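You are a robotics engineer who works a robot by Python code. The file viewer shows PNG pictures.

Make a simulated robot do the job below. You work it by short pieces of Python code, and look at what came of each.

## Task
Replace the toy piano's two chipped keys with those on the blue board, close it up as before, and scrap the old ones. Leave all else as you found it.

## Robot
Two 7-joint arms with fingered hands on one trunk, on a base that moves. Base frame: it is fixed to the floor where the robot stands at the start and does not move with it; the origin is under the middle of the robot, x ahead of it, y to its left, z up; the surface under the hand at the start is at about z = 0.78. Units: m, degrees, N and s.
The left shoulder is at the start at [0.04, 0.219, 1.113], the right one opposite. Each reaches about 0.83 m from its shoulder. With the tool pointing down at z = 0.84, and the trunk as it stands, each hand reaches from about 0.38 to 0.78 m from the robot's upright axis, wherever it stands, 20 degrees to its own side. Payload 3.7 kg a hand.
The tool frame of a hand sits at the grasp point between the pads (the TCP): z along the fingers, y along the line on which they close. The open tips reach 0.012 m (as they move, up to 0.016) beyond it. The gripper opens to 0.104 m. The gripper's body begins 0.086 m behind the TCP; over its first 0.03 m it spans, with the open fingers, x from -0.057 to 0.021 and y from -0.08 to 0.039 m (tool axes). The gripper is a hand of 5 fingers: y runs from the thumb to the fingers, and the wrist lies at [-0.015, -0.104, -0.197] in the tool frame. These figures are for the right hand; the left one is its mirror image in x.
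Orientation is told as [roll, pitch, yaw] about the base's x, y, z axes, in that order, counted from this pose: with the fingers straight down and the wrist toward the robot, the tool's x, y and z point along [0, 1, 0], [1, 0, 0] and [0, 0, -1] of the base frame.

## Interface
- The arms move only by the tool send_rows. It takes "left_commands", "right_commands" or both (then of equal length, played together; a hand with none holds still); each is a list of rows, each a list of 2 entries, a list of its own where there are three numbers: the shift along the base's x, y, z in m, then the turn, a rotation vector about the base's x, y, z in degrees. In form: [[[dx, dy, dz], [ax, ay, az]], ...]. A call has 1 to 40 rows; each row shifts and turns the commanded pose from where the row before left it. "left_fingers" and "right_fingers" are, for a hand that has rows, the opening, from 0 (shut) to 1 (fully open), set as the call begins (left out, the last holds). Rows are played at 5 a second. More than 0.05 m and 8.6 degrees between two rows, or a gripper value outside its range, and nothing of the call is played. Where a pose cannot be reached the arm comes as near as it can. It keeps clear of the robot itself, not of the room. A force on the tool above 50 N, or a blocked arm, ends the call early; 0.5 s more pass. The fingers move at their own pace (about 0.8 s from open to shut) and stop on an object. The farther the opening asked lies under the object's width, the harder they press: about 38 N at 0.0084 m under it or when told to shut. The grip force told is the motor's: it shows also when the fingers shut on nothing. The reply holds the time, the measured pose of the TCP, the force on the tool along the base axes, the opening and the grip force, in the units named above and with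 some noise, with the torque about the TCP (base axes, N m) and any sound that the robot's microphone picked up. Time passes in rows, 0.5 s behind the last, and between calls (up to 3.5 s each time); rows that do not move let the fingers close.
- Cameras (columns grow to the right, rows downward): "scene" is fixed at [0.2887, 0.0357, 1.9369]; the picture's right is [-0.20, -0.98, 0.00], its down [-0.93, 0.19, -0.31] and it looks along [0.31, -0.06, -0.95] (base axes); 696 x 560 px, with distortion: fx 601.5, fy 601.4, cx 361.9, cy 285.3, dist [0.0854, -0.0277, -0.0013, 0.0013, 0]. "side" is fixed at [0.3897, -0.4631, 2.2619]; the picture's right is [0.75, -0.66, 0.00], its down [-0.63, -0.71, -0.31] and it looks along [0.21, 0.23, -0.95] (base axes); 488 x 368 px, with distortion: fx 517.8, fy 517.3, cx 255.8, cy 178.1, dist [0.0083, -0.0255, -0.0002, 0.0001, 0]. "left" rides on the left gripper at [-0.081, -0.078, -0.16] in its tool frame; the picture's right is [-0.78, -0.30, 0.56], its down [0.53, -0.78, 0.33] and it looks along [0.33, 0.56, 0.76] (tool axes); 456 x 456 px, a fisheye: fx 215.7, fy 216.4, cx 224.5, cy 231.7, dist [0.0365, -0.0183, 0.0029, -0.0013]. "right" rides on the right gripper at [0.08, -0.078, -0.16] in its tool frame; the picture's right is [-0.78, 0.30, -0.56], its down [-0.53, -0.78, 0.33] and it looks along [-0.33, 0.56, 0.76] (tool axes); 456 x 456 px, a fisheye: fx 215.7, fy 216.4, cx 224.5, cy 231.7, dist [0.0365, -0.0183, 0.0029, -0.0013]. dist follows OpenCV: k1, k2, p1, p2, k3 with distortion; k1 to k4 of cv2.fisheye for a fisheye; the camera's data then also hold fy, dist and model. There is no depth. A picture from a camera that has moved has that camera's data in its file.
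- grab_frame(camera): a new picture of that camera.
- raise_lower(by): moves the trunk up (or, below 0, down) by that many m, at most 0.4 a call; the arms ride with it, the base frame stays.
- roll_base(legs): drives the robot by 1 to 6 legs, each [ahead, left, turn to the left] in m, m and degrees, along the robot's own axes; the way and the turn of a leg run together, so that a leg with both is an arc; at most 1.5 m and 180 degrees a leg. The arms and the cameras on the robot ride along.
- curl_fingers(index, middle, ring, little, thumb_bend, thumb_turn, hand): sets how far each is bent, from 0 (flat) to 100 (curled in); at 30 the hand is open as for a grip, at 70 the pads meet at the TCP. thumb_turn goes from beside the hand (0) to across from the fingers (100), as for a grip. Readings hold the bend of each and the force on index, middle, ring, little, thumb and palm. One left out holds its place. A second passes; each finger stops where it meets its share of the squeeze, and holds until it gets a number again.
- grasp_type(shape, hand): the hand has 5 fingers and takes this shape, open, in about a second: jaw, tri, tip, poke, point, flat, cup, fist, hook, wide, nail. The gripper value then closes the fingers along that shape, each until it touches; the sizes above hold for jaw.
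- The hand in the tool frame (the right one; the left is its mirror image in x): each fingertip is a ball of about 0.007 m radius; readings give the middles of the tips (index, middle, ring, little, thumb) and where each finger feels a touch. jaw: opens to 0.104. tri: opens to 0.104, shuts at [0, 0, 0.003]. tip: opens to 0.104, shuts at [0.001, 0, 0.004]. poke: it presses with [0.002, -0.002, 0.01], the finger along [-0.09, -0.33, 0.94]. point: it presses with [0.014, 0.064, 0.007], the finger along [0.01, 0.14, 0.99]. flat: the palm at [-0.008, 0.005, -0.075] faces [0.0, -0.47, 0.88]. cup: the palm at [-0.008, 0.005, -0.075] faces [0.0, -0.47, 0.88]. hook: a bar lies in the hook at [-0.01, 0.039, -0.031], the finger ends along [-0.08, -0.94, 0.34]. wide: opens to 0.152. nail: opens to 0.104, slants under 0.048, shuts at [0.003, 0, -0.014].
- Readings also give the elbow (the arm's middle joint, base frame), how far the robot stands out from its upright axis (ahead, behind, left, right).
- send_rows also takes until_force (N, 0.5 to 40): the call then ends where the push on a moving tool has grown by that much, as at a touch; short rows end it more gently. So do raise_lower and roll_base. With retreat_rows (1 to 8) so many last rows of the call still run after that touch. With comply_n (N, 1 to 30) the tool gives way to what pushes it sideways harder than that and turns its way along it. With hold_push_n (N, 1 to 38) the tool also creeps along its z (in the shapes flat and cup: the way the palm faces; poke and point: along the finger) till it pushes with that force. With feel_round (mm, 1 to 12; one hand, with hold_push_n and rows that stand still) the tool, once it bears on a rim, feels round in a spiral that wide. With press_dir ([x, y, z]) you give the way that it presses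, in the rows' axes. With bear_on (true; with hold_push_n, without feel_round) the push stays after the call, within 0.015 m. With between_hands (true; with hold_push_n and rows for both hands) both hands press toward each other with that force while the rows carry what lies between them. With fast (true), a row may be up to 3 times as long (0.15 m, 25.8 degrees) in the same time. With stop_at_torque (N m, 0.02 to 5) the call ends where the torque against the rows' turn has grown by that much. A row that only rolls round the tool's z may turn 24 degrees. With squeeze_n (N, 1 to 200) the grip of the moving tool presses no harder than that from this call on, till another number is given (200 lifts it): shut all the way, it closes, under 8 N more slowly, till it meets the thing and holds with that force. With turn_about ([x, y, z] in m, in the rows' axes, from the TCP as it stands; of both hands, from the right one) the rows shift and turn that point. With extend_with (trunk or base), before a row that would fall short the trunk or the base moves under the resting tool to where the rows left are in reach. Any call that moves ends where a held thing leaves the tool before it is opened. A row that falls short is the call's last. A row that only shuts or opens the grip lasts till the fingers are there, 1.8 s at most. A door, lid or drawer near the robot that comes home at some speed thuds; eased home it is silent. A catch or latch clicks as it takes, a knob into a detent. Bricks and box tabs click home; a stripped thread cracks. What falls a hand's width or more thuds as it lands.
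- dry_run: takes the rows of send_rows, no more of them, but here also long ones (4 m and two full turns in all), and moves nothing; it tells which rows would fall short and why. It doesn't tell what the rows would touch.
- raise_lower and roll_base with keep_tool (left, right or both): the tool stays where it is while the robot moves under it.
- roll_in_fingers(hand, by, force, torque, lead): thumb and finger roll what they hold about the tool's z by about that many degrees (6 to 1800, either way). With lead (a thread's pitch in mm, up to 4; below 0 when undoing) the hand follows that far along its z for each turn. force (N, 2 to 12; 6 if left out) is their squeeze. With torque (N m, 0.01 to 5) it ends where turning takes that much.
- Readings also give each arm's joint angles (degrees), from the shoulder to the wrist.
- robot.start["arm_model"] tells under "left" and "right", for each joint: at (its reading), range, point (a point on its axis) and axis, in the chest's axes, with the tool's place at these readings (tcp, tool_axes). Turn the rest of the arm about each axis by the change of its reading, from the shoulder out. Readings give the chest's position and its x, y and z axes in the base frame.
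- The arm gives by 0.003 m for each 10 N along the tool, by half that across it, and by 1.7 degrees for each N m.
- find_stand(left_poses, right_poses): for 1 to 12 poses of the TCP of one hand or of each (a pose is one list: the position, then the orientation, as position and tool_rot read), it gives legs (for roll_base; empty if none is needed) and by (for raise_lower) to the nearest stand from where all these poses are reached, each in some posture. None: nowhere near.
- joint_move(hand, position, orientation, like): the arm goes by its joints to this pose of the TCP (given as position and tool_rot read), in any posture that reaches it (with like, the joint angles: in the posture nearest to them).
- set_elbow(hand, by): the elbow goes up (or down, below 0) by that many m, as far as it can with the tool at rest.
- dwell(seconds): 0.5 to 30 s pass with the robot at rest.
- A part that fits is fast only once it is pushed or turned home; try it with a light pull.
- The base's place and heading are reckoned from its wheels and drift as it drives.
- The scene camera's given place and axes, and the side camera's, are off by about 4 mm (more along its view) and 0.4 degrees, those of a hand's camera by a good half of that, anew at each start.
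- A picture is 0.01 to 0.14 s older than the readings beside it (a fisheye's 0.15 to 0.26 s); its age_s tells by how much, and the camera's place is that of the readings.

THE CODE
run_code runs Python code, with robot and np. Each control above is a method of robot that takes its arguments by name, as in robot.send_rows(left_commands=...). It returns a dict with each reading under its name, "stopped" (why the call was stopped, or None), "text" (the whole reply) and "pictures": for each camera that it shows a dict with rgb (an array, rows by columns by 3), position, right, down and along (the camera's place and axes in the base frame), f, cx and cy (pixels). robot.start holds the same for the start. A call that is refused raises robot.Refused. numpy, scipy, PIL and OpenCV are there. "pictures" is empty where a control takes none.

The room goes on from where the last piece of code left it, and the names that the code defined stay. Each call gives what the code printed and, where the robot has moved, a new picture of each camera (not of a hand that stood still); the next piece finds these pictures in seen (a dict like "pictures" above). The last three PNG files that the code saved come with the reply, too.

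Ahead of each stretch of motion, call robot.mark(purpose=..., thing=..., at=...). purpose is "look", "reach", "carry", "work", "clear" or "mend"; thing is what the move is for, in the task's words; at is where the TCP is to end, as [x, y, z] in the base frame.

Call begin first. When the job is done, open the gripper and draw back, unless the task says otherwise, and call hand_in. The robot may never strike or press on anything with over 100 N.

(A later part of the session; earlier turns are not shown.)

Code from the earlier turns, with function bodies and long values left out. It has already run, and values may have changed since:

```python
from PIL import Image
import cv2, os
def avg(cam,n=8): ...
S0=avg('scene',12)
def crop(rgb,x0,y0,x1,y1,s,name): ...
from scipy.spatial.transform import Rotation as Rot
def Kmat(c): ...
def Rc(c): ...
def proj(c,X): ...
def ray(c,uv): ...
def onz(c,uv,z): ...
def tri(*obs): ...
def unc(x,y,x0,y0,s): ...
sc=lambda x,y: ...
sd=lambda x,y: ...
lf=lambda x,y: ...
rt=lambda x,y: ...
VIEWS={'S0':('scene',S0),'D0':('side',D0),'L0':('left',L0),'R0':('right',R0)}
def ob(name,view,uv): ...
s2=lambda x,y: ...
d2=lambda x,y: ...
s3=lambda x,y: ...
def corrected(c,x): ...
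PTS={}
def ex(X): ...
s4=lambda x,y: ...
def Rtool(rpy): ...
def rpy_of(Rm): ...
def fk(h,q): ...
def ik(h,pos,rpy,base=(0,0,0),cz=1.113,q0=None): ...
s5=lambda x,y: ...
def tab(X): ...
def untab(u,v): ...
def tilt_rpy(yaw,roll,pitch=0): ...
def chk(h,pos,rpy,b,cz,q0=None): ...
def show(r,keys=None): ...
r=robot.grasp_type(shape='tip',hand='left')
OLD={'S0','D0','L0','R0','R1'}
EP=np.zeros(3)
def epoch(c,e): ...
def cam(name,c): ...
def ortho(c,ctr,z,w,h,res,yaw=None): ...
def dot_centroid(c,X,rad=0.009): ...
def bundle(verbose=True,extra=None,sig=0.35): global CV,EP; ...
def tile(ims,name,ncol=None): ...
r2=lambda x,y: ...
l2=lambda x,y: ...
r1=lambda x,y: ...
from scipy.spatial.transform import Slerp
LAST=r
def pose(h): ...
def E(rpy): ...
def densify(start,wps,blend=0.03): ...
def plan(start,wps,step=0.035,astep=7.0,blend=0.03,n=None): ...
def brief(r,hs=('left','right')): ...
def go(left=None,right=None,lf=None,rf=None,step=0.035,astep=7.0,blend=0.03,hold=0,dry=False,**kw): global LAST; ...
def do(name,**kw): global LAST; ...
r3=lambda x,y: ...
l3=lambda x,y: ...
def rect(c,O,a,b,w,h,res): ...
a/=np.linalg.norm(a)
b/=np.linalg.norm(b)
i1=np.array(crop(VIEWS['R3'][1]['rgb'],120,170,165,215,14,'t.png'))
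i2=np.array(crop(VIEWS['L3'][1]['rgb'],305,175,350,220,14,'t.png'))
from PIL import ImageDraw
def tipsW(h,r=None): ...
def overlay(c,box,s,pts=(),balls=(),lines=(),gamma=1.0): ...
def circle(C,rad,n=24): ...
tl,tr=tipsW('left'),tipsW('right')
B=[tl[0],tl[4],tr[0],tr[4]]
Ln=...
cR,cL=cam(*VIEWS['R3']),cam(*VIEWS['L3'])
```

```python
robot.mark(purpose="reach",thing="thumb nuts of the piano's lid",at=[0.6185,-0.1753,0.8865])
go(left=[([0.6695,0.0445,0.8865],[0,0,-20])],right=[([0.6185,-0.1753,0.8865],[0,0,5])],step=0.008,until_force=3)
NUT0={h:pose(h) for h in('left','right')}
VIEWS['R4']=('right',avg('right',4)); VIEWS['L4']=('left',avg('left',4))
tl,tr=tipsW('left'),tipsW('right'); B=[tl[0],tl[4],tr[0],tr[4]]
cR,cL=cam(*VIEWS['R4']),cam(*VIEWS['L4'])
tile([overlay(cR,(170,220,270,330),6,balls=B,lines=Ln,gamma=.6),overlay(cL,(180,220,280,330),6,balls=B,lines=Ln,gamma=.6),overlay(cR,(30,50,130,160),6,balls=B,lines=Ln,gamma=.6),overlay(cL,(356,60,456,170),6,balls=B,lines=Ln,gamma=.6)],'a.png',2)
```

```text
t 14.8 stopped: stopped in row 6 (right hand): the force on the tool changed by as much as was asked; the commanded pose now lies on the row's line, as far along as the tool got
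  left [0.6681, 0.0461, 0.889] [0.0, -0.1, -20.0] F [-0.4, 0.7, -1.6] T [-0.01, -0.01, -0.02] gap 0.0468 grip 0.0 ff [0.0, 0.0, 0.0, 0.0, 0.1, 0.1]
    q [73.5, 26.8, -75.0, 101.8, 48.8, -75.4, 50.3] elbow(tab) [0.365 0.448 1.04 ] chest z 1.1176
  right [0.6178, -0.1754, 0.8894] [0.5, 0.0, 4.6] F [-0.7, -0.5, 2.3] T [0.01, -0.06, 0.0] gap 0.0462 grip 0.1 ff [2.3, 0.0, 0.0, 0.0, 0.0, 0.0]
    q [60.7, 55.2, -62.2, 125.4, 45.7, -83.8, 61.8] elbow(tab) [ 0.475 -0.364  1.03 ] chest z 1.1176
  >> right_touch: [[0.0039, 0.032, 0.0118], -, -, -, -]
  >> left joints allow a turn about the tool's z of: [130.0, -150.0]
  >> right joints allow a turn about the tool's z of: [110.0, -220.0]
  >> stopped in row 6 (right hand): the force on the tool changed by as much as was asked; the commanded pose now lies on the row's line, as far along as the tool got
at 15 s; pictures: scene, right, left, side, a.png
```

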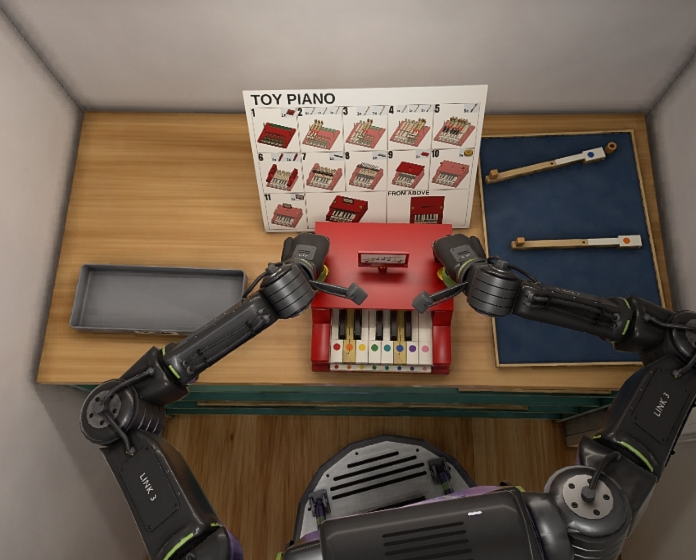

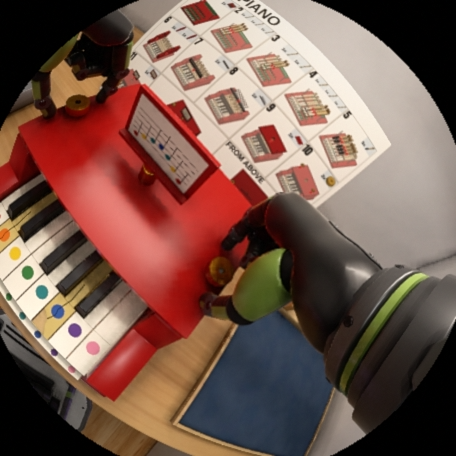

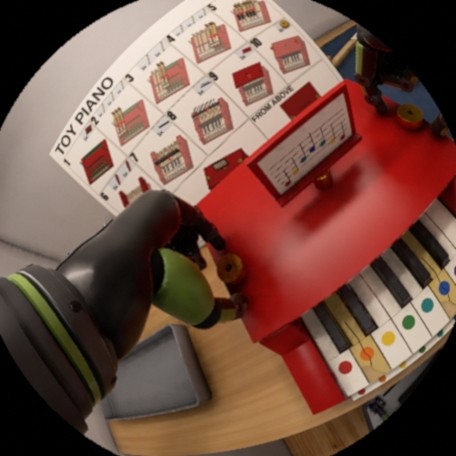

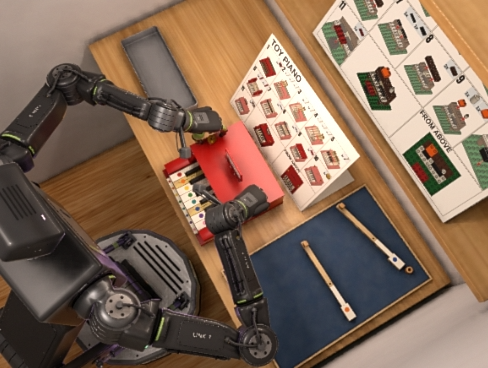

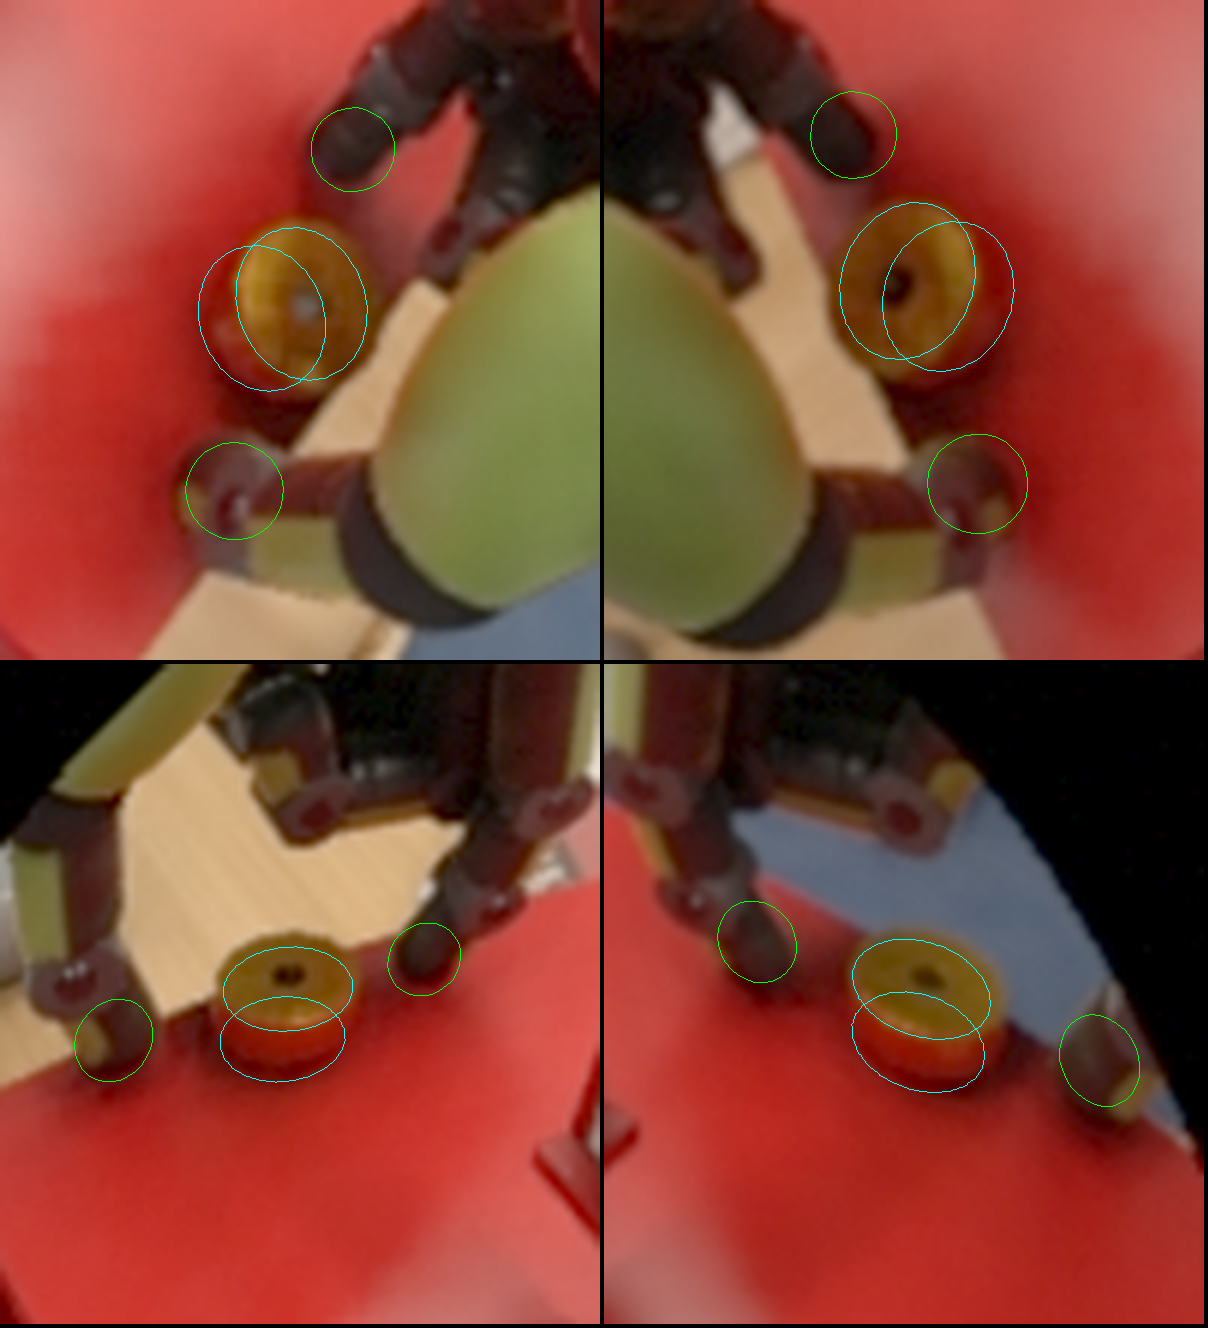

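```python
for i in range(4):
    g=robot.grab_frame(camera='left'); print(g.get('left_position'),g.get('left_tool_rot'),g.get('right_position'),g.get('right_tool_rot'),g['pictures']['left']['position'],g['pictures']['left']['along'],g['pictures']['left']['age_s'],g.get('left_contact_force'))
a_=lambda x,y:unc(x,y,170,220,6); b_=lambda x,y:unc(x-604,y,180,220,6); c_=lambda x,y:unc(x,y-664,30,50,6); d_=lambda x,y:unc(x-604,y-664,356,60,6)
ob('nutR','R4',a_(306,303)); ob('nutL','L4',b_(902,288)); ob('nutL','R4',c_(288,977)); ob('nutR','L4',d_(927,979))
for v,ks in(('R4',['yellow','green','teal','purple','pink']),('L4',['red','yellow','green','teal','purple'])):
    c=cam(*VIEWS[v])
    for k in ks: ob(k,v,dot_centroid(c,PTS[k]))
ex2=lambda X: ex(X)+[(X['lidFR'][2]-0.8775)/0.0004]
bundle(['nutL','nutR','lidFL','lidFR','lidBL','lidBR','red','pink','green','pTL','pTR','ledgeL','ledgeR','cardBL','cardBR','boardFL'],ex2)
for v in CV:
    if VIEWS[v][0] in('left','right'):
        c0=cam(*VIEWS[v]) if v not in OLD else epoch(cam(*VIEWS[v]),EP)
        print(v,np.round((CV[v]['position']-c0['position'])*1e3,1),np.round(np.degrees(Rot.from_matrix(Rc(CV[v]).T@Rc(c0)).as_rotvec()),2))
```

```text
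None None None None [ 0.5673 -0.0024  1.048 ] [ 0.6369  0.1235 -0.761 ] 0.235 None
None None None None [ 0.5673 -0.0024  1.048 ] [ 0.6369  0.1235 -0.761 ] 0.235 None
None None None None [ 0.5673 -0.0024  1.048 ] [ 0.6369  0.1235 -0.761 ] 0.235 None
None None None None [ 0.5673 -0.0024  1.048 ] [ 0.6369  0.1235 -0.761 ] 0.235 None
scene [ 0.1 -0.1 10. ] [ 0.1   0.51 -0.28]
side [-0.7  0.3 -2.3] [0.11 0.01 0.18]
left [-2.1  2.   0.3] [ 0.2  -0.29  0.1 ]
right [ 1.2  0.6 -5.8] [ 0.11 -0.12 -0.04]
epoch [-0.002  -0.0006 -0.0009]
nutL [0.6675 0.0447 0.8917] {'S0': (-0.0, -0.3), 'D0': (0.1, -0.2), 'L0': (0.3, 0.2), 'R0': (0.1, 0.1), 'R2': (0.0, -0.2), 'L2': (0.3, -0.3), 'R1': (0.2, -0.3), 'R3': (-0.3, -0.1), 'L3': (-0.0, 0.3), 'L4': (-0.1, -0.1), 'R4': (-0.1, 0.7)}
nutR [ 0.617  -0.1733  0.8916] {'S0': (0.1, -0.1), 'D0': (0.0, -0.1), 'L0': (0.1, -0.1), 'R0': (0.1, -0.4), 'R2': (-0.1, -0.3), 'L2': (0.4, 0.1), 'R1': (0.1, -0.2), 'R3': (0.3, 0.1), 'L3': (0.1, 0.2), 'R4': (0.2, -0.1), 'L4': (0.0, 0.6)}
lidFL [0.6086 0.0753 0.8777] {'S0': (-0.1, -0.3), 'D0': (-0.4, 0.1), 'L0': (-0.5, -0.1), 'R0': (-0.6, -0.6), 'R2': (-0.0, 0.1), 'L2': (0.0, -0.1), 'R1': (0.0, -0.3), 'R3': (-0.2, 0.1), 'L3': (0.5, -0.3)}
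lidFR [ 0.5501 -0.1759  0.8774] {'S0': (0.2, 0.1), 'D0': (0.0, -0.1), 'L0': (0.3, -0.6), 'R0': (0.6, -0.7), 'R2': (0.2, -0.3), 'R1': (-0.5, -0.0), 'R3': (-0.5, 0.3)}
lidBL [0.7722 0.0384 0.8779] {'S0': (-0.1, -0.0), 'D0': (0.3, -0.6), 'L0': (-0.1, 0.0), 'R0': (-0.4, -0.1), 'R2': (-0.3, 0.3), 'L2': (0.2, -0.2), 'R1': (0.2, 0.5)}
lidBR [ 0.7143 -0.2126  0.878 ] {'S0': (-0.4, 0.1), 'D0': (0.3, 0.8), 'L0': (-0.1, -0.1), 'R0': (0.4, 0.5), 'R2': (-0.4, 0.1), 'L2': (-0.2, -0.1), 'R1': (-0.1, -0.1)}
red [0.5374 0.0444 0.8294] {'S0': (-0.2, -0.0), 'D0': (0.0, -0.1), 'L0': (0.2, -0.1), 'R0': (-0.1, 0.2), 'R2': (0.0, -0.1), 'L2': (0.1, -0.1), 'R1': (-0.2, 0.1), 'L3': (-0.0, 0.3), 'L4': (-0.0, -0.3)}
pink [ 0.5004 -0.1163  0.8294] {'S0': (0.1, -0.0), 'D0': (0.0, 0.0), 'L0': (-0.1, 0.0), 'R0': (0.2, 0.0), 'R2': (0.1, -0.0), 'L2': (-0.0, -0.1), 'R1': (-0.1, -0.0), 'R3': (0.0, 0.1), 'R4': (-0.2, -0.0)}
green [ 0.5215 -0.0245  0.8293] {'S0': (-0.0, 0.0), 'D0': (-0.0, -0.1), 'L0': (0.0, 0.0), 'R0': (0.1, -0.0), 'R2': (0.1, -0.1), 'L2': (0.0, -0.1), 'R1': (-0.1, 0.1), 'R3': (-0.1, -0.0), 'L3': (0.2, 0.2), 'R4': (-0.1, 0.0), 'L4': (-0.2, -0.3)}
cardBL [0.8123 0.1423 0.7886] {'S0': (0.3, -0.3), 'D0': (0.1, 0.6), 'L0': (-0.1, 0.3), 'R0': (-0.2, -0.2), 'R2': (-0.1, -0.1), 'L2': (-0.4, -0.1), 'R1': (-0.1, 0.2)}
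cardBR [ 0.7373 -0.2672  0.7877] {'S0': (-0.3, -0.2), 'D0': (-0.4, 0.3), 'R0': (0.0, 0.5), 'R2': (-0.0, -0.3), 'R1': (0.4, 0.1)}
boardFL [ 0.4476 -0.2451  0.7931] {'S0': (0.5, -0.3), 'L0': (-0.4, 0.1), 'R0': (-0.7, -0.3), 'R2': (0.1, 0.5)}
pTL [ 0.6669 -0.0248  0.9557] {'R2': (0.0, 0.2), 'L2': (0.2, 0.9), 'S0': (0.1, 0.8), 'R3': (0.8, -0.0), 'L3': (-0.6, 0.0)}
pTR [ 0.6476 -0.1112  0.9556] {'R2': (-0.2, 0.6), 'L2': (0.2, -0.0), 'S0': (0.1, 0.5), 'R3': (0.4, -0.3), 'L3': (-0.3, 0.2)}
ledgeL [ 0.6581 -0.0227  0.9041] {'R3': (-0.3, 0.6), 'L3': (-0.2, -0.7), 'R2': (-0.1, -0.5), 'L2': (-0.0, 0.4)}
ledgeR [ 0.6391 -0.1098  0.902 ] {'R3': (-0.1, -0.1), 'L3': (-0.1, -0.5), 'R2': (0.1, 0.5), 'L2': (-0.4, 0.6)}
L0 [ 0.2 -0.   0. ] [-0.01 -0.03  0.05]
R0 [ 0.1 -0.4  0.4] [-0.07 -0.05 -0.05]
R1 [-0.3  0.4  0. ] [0.06 0.06 0.01]
R2 [ 0.3 -0.2 -0.5] [-0.04 -0.03  0.04]
L2 [-0.4 -0.2 -0.4] [-0.    0.02 -0.02]
R3 [-0.2  0.1  0.6] [ 0.05  0.01 -0.03]
L3 [-0.3  0.6  1.4] [0.01 0.1  0.04]
R4 [ 0.1  0.  -0.4] [-0.03  0.01  0.01]
L4 [ 0.5 -0.2 -0.5] [-0.01 -0.05 -0.05]
at 15 s; pictures: none, as the robot has not moved
```

```python
CMD={'left':[np.array([0.6690,0.0458,0.8888]),np.array([0,0,-20.])],'right':[np.array([0.6180,-0.1753,0.8890]),np.array([0,0,5.])]}
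def meas(h): return np.array(LAST[h+'_position'],float),np.array(LAST[h+'_tool_rot'],float)
def pose(h): return CMD[h][0].copy(),CMD[h][1].copy()
def sync(h): CMD[h]=list(meas(h))
def go(left=None,right=None,lf=None,rf=None,step=0.035,astep=7.0,blend=0.03,hold=0,dry=False,**kw):
    global LAST
    W={h:w for h,w in(('left',left),('right',right)) if w}
    n=max(len(plan(pose(h),w,step,astep,blend)) for h,w in W.items())
    a={h+'_commands':plan(pose(h),w,step,astep,blend,n)+[[[0,0,0],[0,0,0]]]*hold for h,w in W.items()}
    if dry: print(n,'rows',robot.dry_run(**a)['text']); return
    if lf is not None: a['left_fingers']=lf
    if rf is not None: a['right_fingers']=rf
    LAST=robot.send_rows(**a,**kw); brief(LAST,list(W))
    for h,w in W.items():
        if LAST['stopped'] is None and 'hold_push_n' not in kw and 'comply_n' not in kw: CMD[h]=[np.array(w[-1][0],float),np.array(w[-1][1],float)]
        elif 'hold_push_n' in kw or 'comply_n' in kw: sync(h)
        else:
            ps,qs=densify(pose(h),w,blend); i=np.argmin(np.linalg.norm(ps-meas(h)[0],axis=1)); CMD[h]=[ps[i].copy(),qs[i].as_euler('xyz',degrees=True)]
        print('   ',h,'meas-cmd mm',np.round((meas(h)[0]-CMD[h][0])*1e3,1),np.round(meas(h)[1]-CMD[h][1],2))
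    return LAST
robot.mark(purpose="work",thing="right thumb nut: unscrew",at=[0.6175,-0.1745,0.8905])
go(left=[([0.6675,0.0438,0.8903],[0,0,-20])],right=[([0.6175,-0.1745,0.8903],[0,0,5])],lf=0.33,rf=0.33)
NUT0={h:pose(h) for h in('left','right')}
do('roll_in_fingers',hand='right',by=-1080,lead=-1.0)
print(LAST['right_fingertips'])
```

```text
t 16.2 stopped: None
  left [0.6661, 0.0452, 0.8909] [0.0, -0.1, -20.0] F [0.0, 0.4, 0.0] T [0.03, -0.01, -0.03] gap 0.0325 grip 0.1 ff [0.0, 0.1, 0.0, 0.0, 0.0, 0.1]
    q [73.7, 26.7, -74.9, 102.3, 48.9, -76.0, 50.7] elbow(tab) [0.363 0.447 1.042] chest z 1.1176
  right [0.6173, -0.1752, 0.8885] [0.4, 0.1, 4.6] F [0.5, -0.9, 0.3] T [-0.02, 0.01, 0.0] gap 0.034 grip 0.0 ff [0.1, 0.0, 0.0, 0.0, 0.0, 0.0]
    q [60.8, 55.0, -62.2, 125.6, 45.8, -84.2, 62.0] elbow(tab) [ 0.479 -0.364  1.03 ] chest z 1.1176
  >> left joints allow a turn about the tool's z of: [140.0, -150.0]
  >> right joints allow a turn about the tool's z of: [110.0, -220.0]
    left meas-cmd mm [-1.4  1.4  0.6] [ 0.  -0.1  0. ]
    right meas-cmd mm [-0.2 -0.7 -1.8] [ 0.4  0.1 -0.4]
t 89.6 stopped: None
  right [0.6169, -0.1762, 0.8934] [-0.4, 0.7, -155.7] F [0.1, -0.1, 0.7] T [0.02, -0.01, 0.0] gap 0.0398 grip 0.1 ff [0.0, 0.0, 0.0, 0.1, 0.0, 0.1]
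    q [88.2, 27.2, -95.3, 73.6, 106.7, -116.1, -152.1] elbow(tab) [ 0.557 -0.215  1.127] chest z 1.1367
  >> left_mean force: [-0.2, 0.19, 0.1]
  >> right_mean force: [0.14, -0.04, -0.14]
  >> fingers rolled: -920.0
  >> strokes: 6
[[0.0007, 0.0269, 0.0032], [-0.009, -0.0039, -0.0473], [-0.0244, -0.0071, -0.0559], [-0.0372, -0.0075, -0.0615], [0.0002, -0.0289, 0.0032]]
at 90 s; pictures: scene, right, left, side
```

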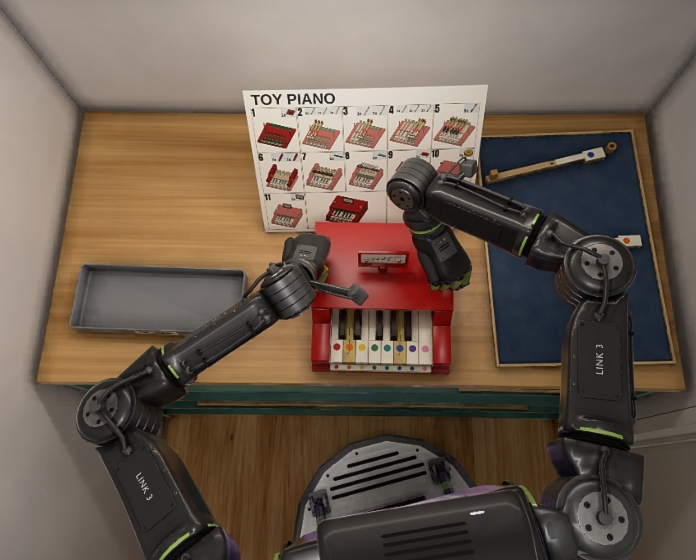

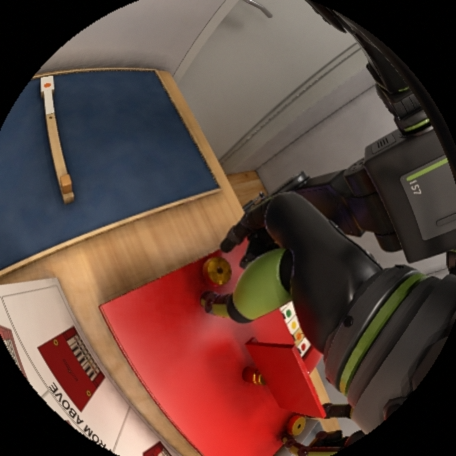

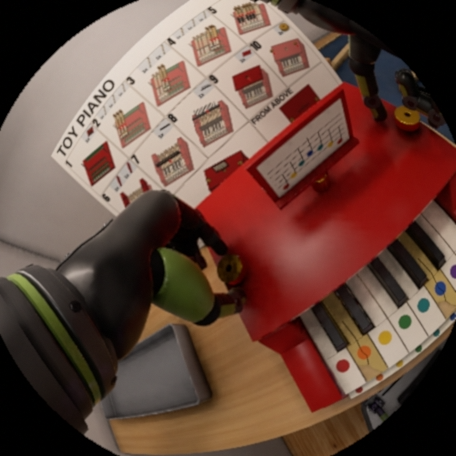

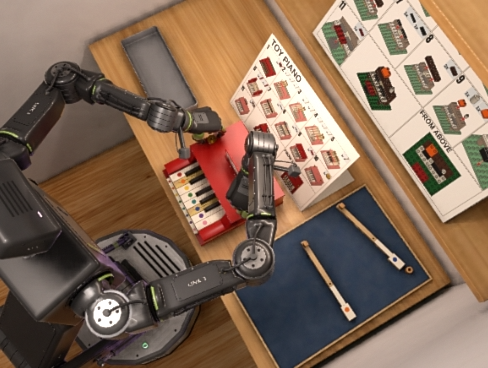

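```python
print(LAST['text'])
L5=avg('left',4); R5=avg('right',4); S5=avg('scene',4)
def cr(c,box,s,gamma=1.0): return overlay(c,box,s,gamma=gamma)
tile([cr(VIEWS['L4'][1],(376,80,446,150),9,.7),cr(L5,(376,80,446,150),9,.7),cr(VIEWS['R4'][1],(185,235,255,305),9,.7),cr(R5,(185,235,255,305),9,.7)],'a.png',2)
d=np.abs(S5['rgb'].astype(int)-S0['rgb'].astype(int)).clip(0,60)*4
Image.fromarray(d.astype(np.uint8)).resize((1392,1120)).save('b.png')
```

```text
clock: 89.6
left_position: [0.6656, 0.0453, 0.8915]
left_tool_rot: [0.0, -0.1, -20.0]
left_contact_force: [-0.2, 0.2, 0.1]
left_mean force: [-0.2, 0.19, 0.1]
left_torque: [-0.02, 0.0, 0.0]
left_finger_gap: 0.0364
left_gripper_force: 0.0
left_shape: tip
left_bend: [56.0, 93.0, 95.0, 96.0, 56.0, 100.0]
left_finger forces: [0.1, 0.0, 0.0, 0.0, 0.0, 0.1]
left_fingertips: [[-0.0001, 0.0245, 0.004], [0.0087, -0.0046, -0.0465], [0.0258, -0.0076, -0.0549], [0.0357, -0.0072, -0.0623], [-0.0001, -0.0244, 0.0028]]
left_joint angles: [72.1, 26.8, -75.9, 102.2, 47.0, -74.4, 51.2]
left_elbow: [0.4493, 0.3574, 1.0506]
right_position: [0.6169, -0.1762, 0.8934]
right_tool_rot: [-0.4, 0.7, -155.7]
right_contact_force: [0.1, -0.1, 0.7]
right_mean force: [0.14, -0.04, -0.14]
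right_torque: [0.02, -0.01, 0.0]
right_finger_gap: 0.0398
right_gripper_force: 0.1
right_shape: tip
right_bend: [54.0, 93.0, 95.0, 96.0, 55.0, 100.0]
right_finger forces: [0.0, 0.0, 0.0, 0.1, 0.0, 0.1]
right_fingertips: [[0.0007, 0.0269, 0.0032], [-0.009, -0.0039, -0.0473], [-0.0244, -0.0071, -0.0559], [-0.0372, -0.0075, -0.0615], [0.0002, -0.0289, 0.0032]]
right_joint angles: [88.2, 27.2, -95.3, 73.6, 106.7, -116.1, -152.1]
right_elbow: [0.4974, -0.3294, 1.1268]
trunk travel left (down, up): [-0.374, 0.098]
robot x, y, heading: [0.1478, -0.0016, 2.9]
stands out: [0.611, 0.359, 0.411, 0.417]
chest position: [0.1518, -0.0003, 1.1367]
chest axes: [[0.9987, 0.0503, -0.0028], [-0.0503, 0.9987, 0.0003], [0.0028, -0.0001, 1.0]]
fingers rolled: -920.0
strokes: 6
at 90 s; pictures: a.png, b.png
```

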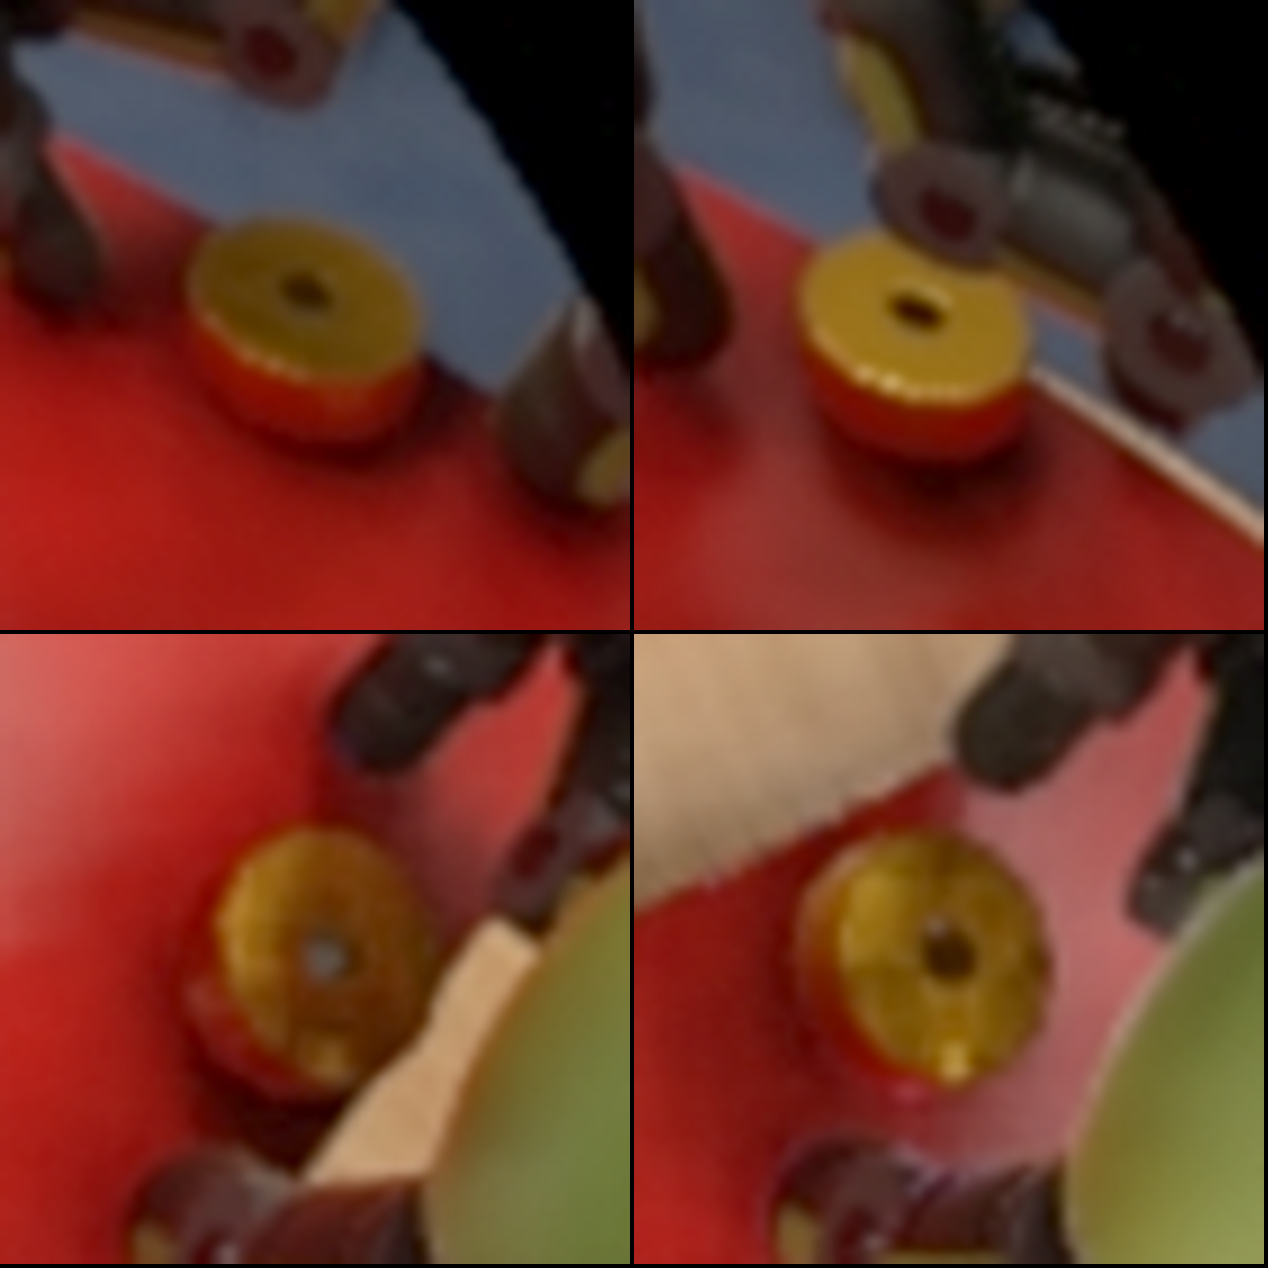

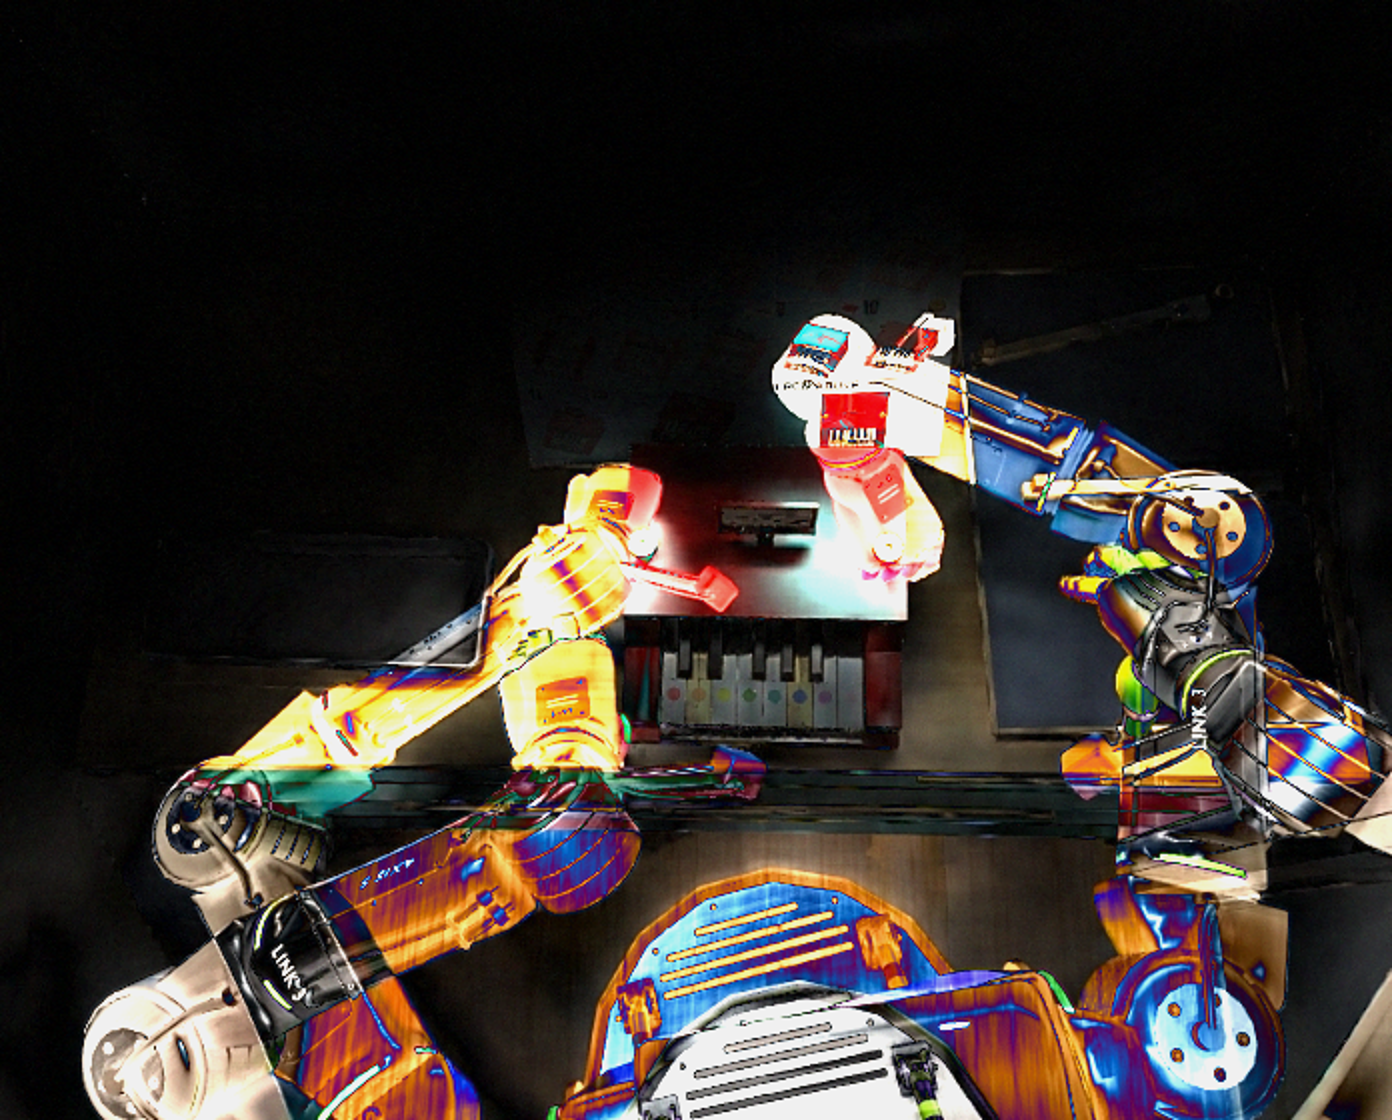

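```python
VIEWS['L5']=('left',L5); VIEWS['R5']=('right',R5)
c=cam('left',L5)
for k in ['red','yellow','green','teal','purple']: ob(k,'L5',dot_centroid(c,PTS[k]))
crop(R5['rgb'],0,230,360,456,4,'a.png'); crop(R5['rgb'],0,50,260,290,5,'b.png'); crop(L5['rgb'],200,60,456,360,4,'c.png')
```

```text
at 90 s; pictures: a.png, b.png, c.png
```

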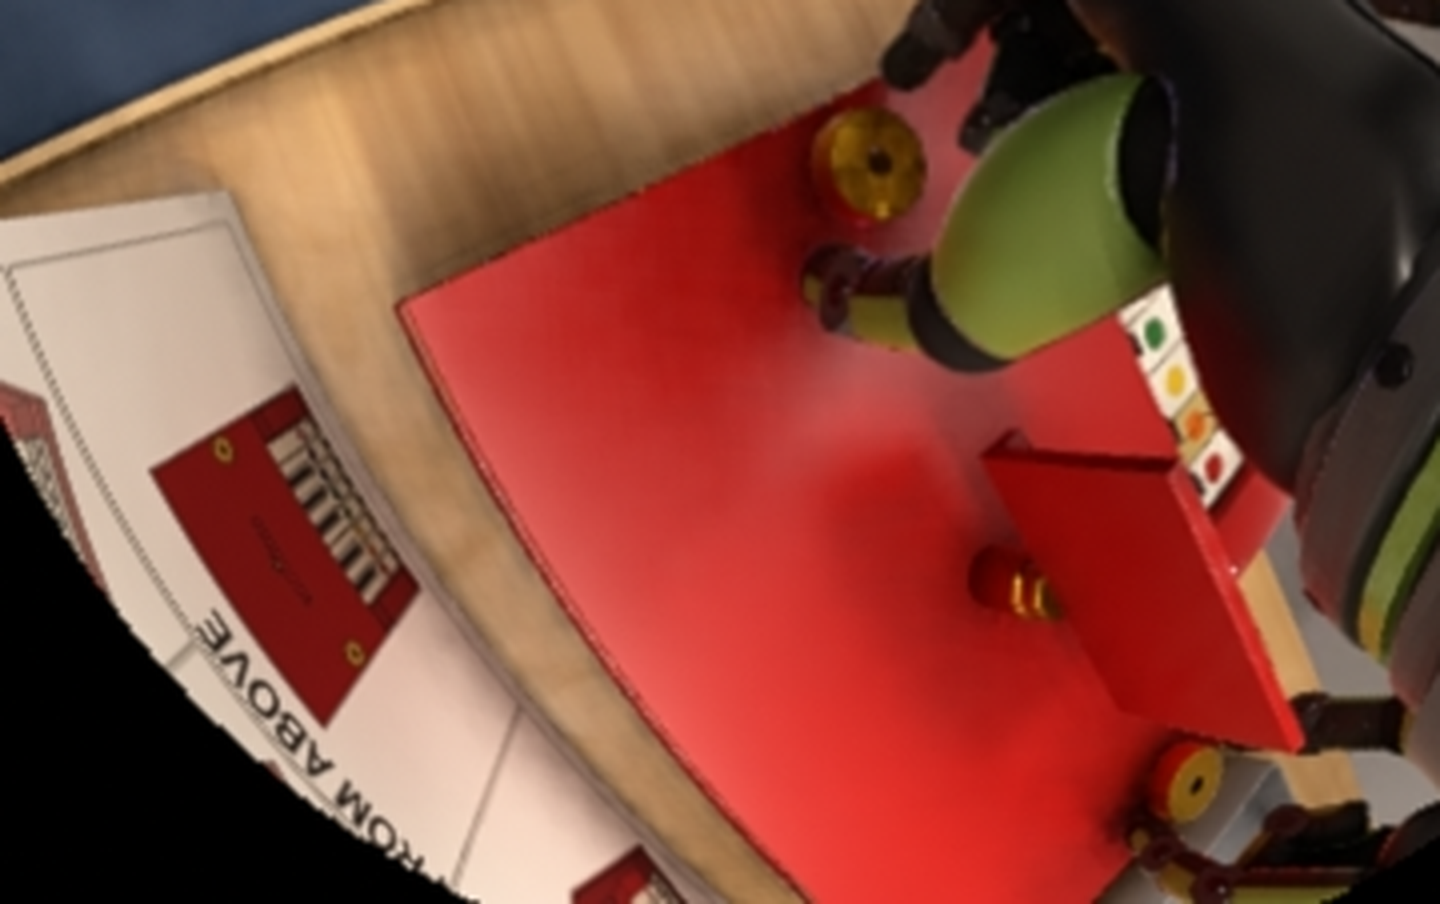

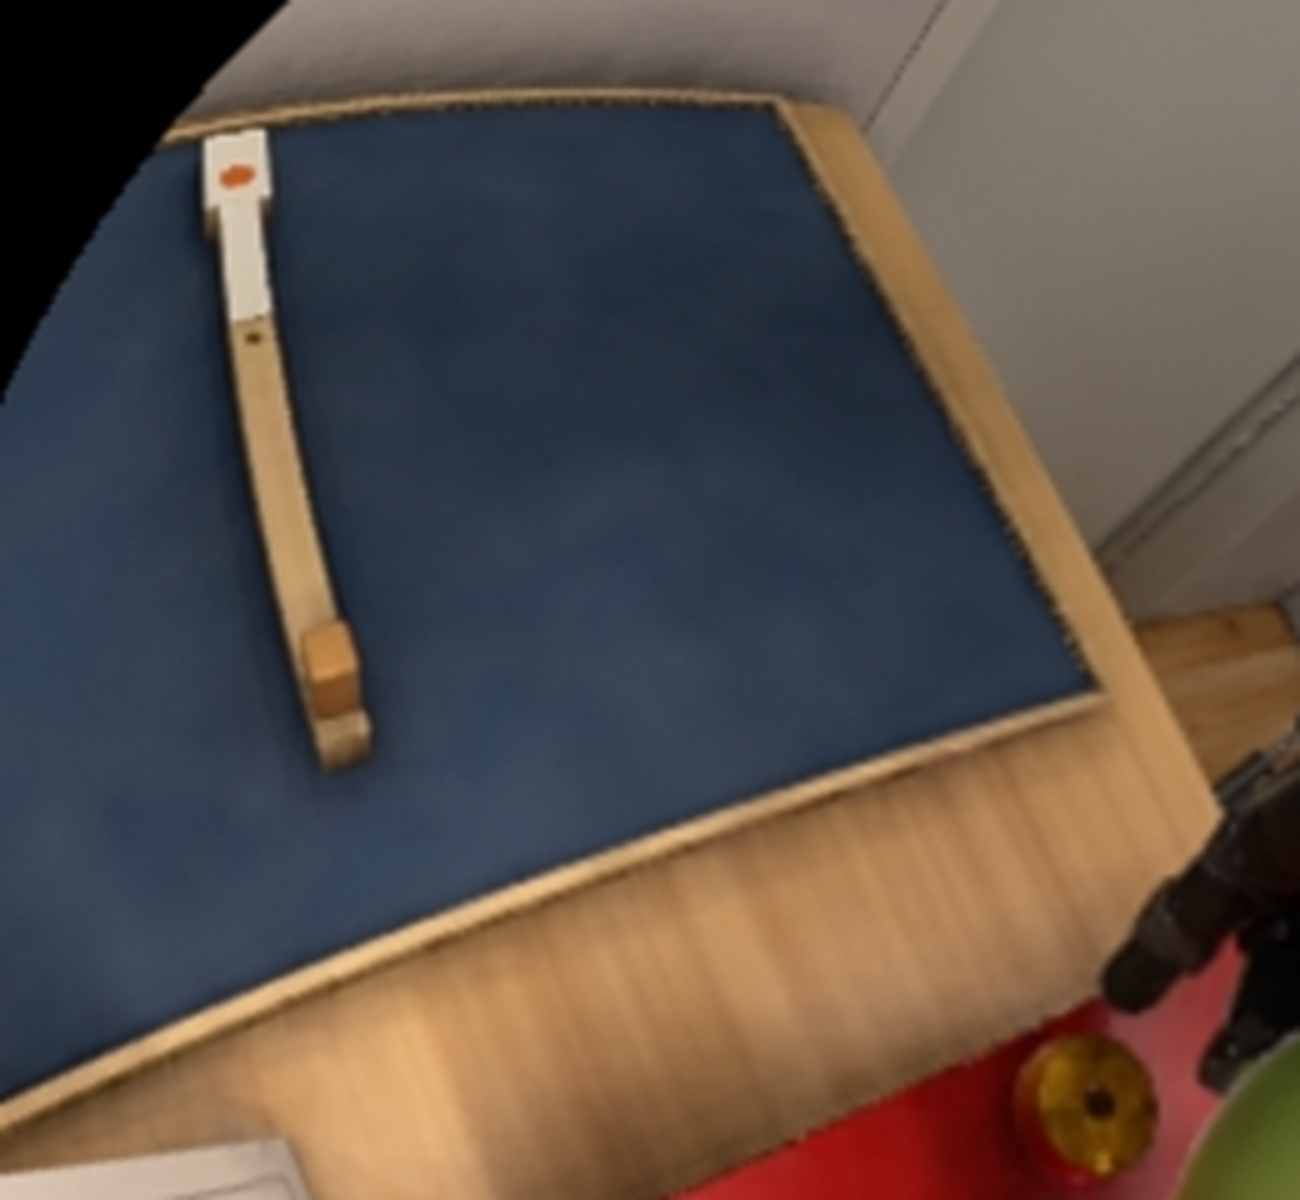

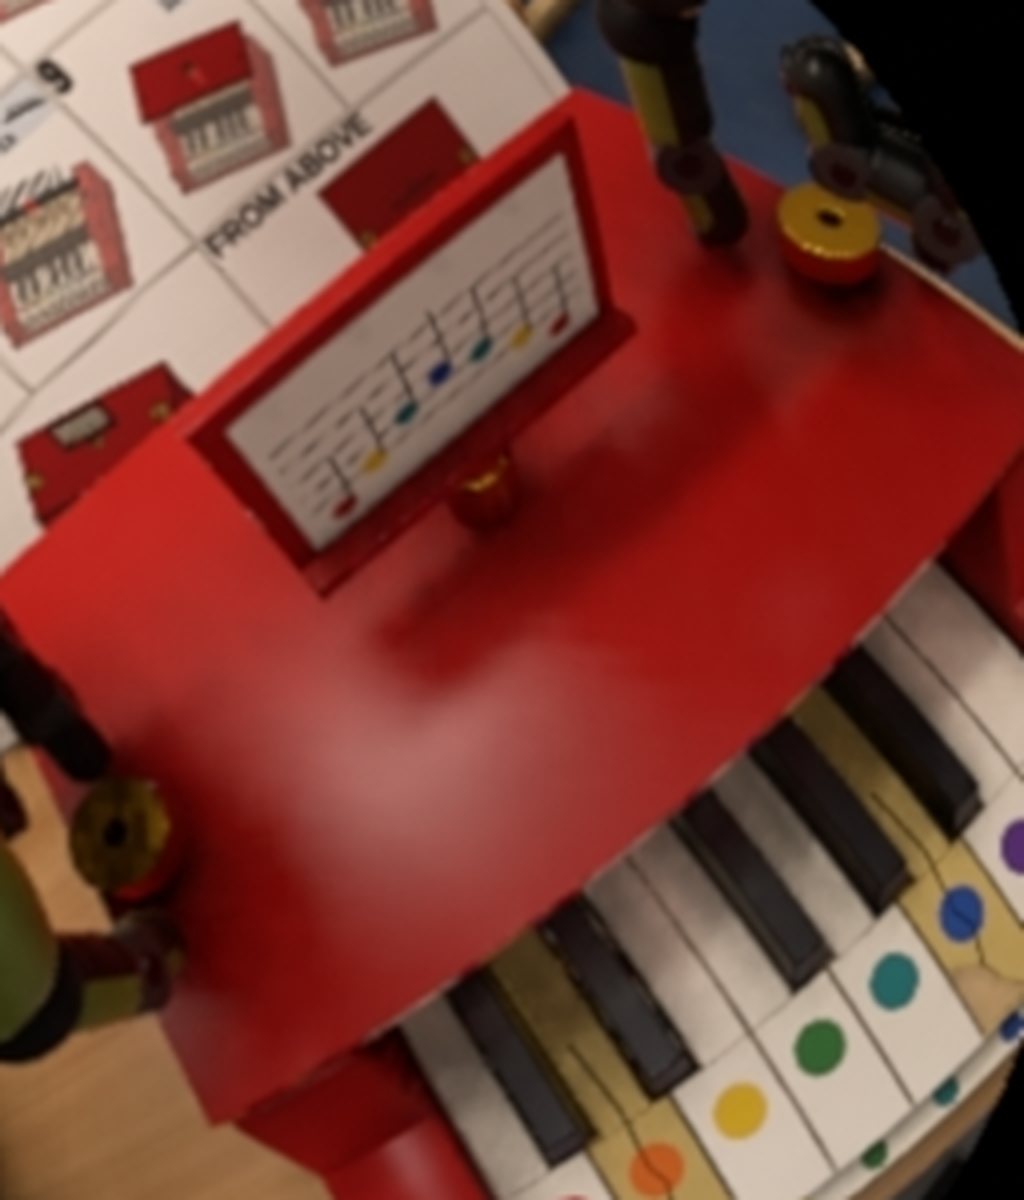

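```python
D5=avg('side',6)
tile([cr(S0,(300,215,465,385),4),cr(S5,(300,215,465,385),4)],'a.png')
tile([cr(VIEWS['L4'][1],(200,60,456,360),2.6),cr(L5,(200,60,456,360),2.6)],'b.png')
def shift(a,b,box):
    x0,y0,x1,y1=box; g=lambda c:cv2.cvtColor(c['rgb'][y0:y1,x0:x1],cv2.COLOR_RGB2GRAY).astype(np.float32)
    M=np.eye(2,3,dtype=np.float32)
    cc,M=cv2.findTransformECC(g(a),g(b),M,cv2.MOTION_TRANSLATION,(3,100,1e-6),None,1); return round(cc,3),M[:,2]
print('keys',shift(S0,S5,(330,335,435,372)),'stand',shift(S0,S5,(355,246,412,272)),'card',shift(S0,S5,(250,90,370,200)))
for n,b in [('keys',(370,260,440,370)),('card',(80,60,220,170)),('stand',(260,110,350,200)),('tray',(120,335,215,420))]: print(n,shift(VIEWS['L4'][1],L5,b))
print(VIEWS['L4'][1]['position'],L5['position'],VIEWS['L4'][1]['along'],L5['along'])
```

```text
keys (0.991, array([0.0021, 0.0354], dtype=float32)) stand (0.806, array([ 0.1794, -0.0091], dtype=float32)) card (1.0, array([-0.0026,  0.0007], dtype=float32))
keys (0.987, array([-3.6772, -0.2869], dtype=float32))
card (0.976, array([1.1822, 2.3291], dtype=float32))
stand (0.965, array([-1.5078,  3.7056], dtype=float32))
tray (0.993, array([ 0.5348, -0.9548], dtype=float32))
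[ 0.5673 -0.0024  1.048 ] [ 0.5657 -0.0036  1.0525] [ 0.6369  0.1235 -0.761 ] [ 0.6376  0.1227 -0.7605]
at 90 s; pictures: a.png, b.png
```

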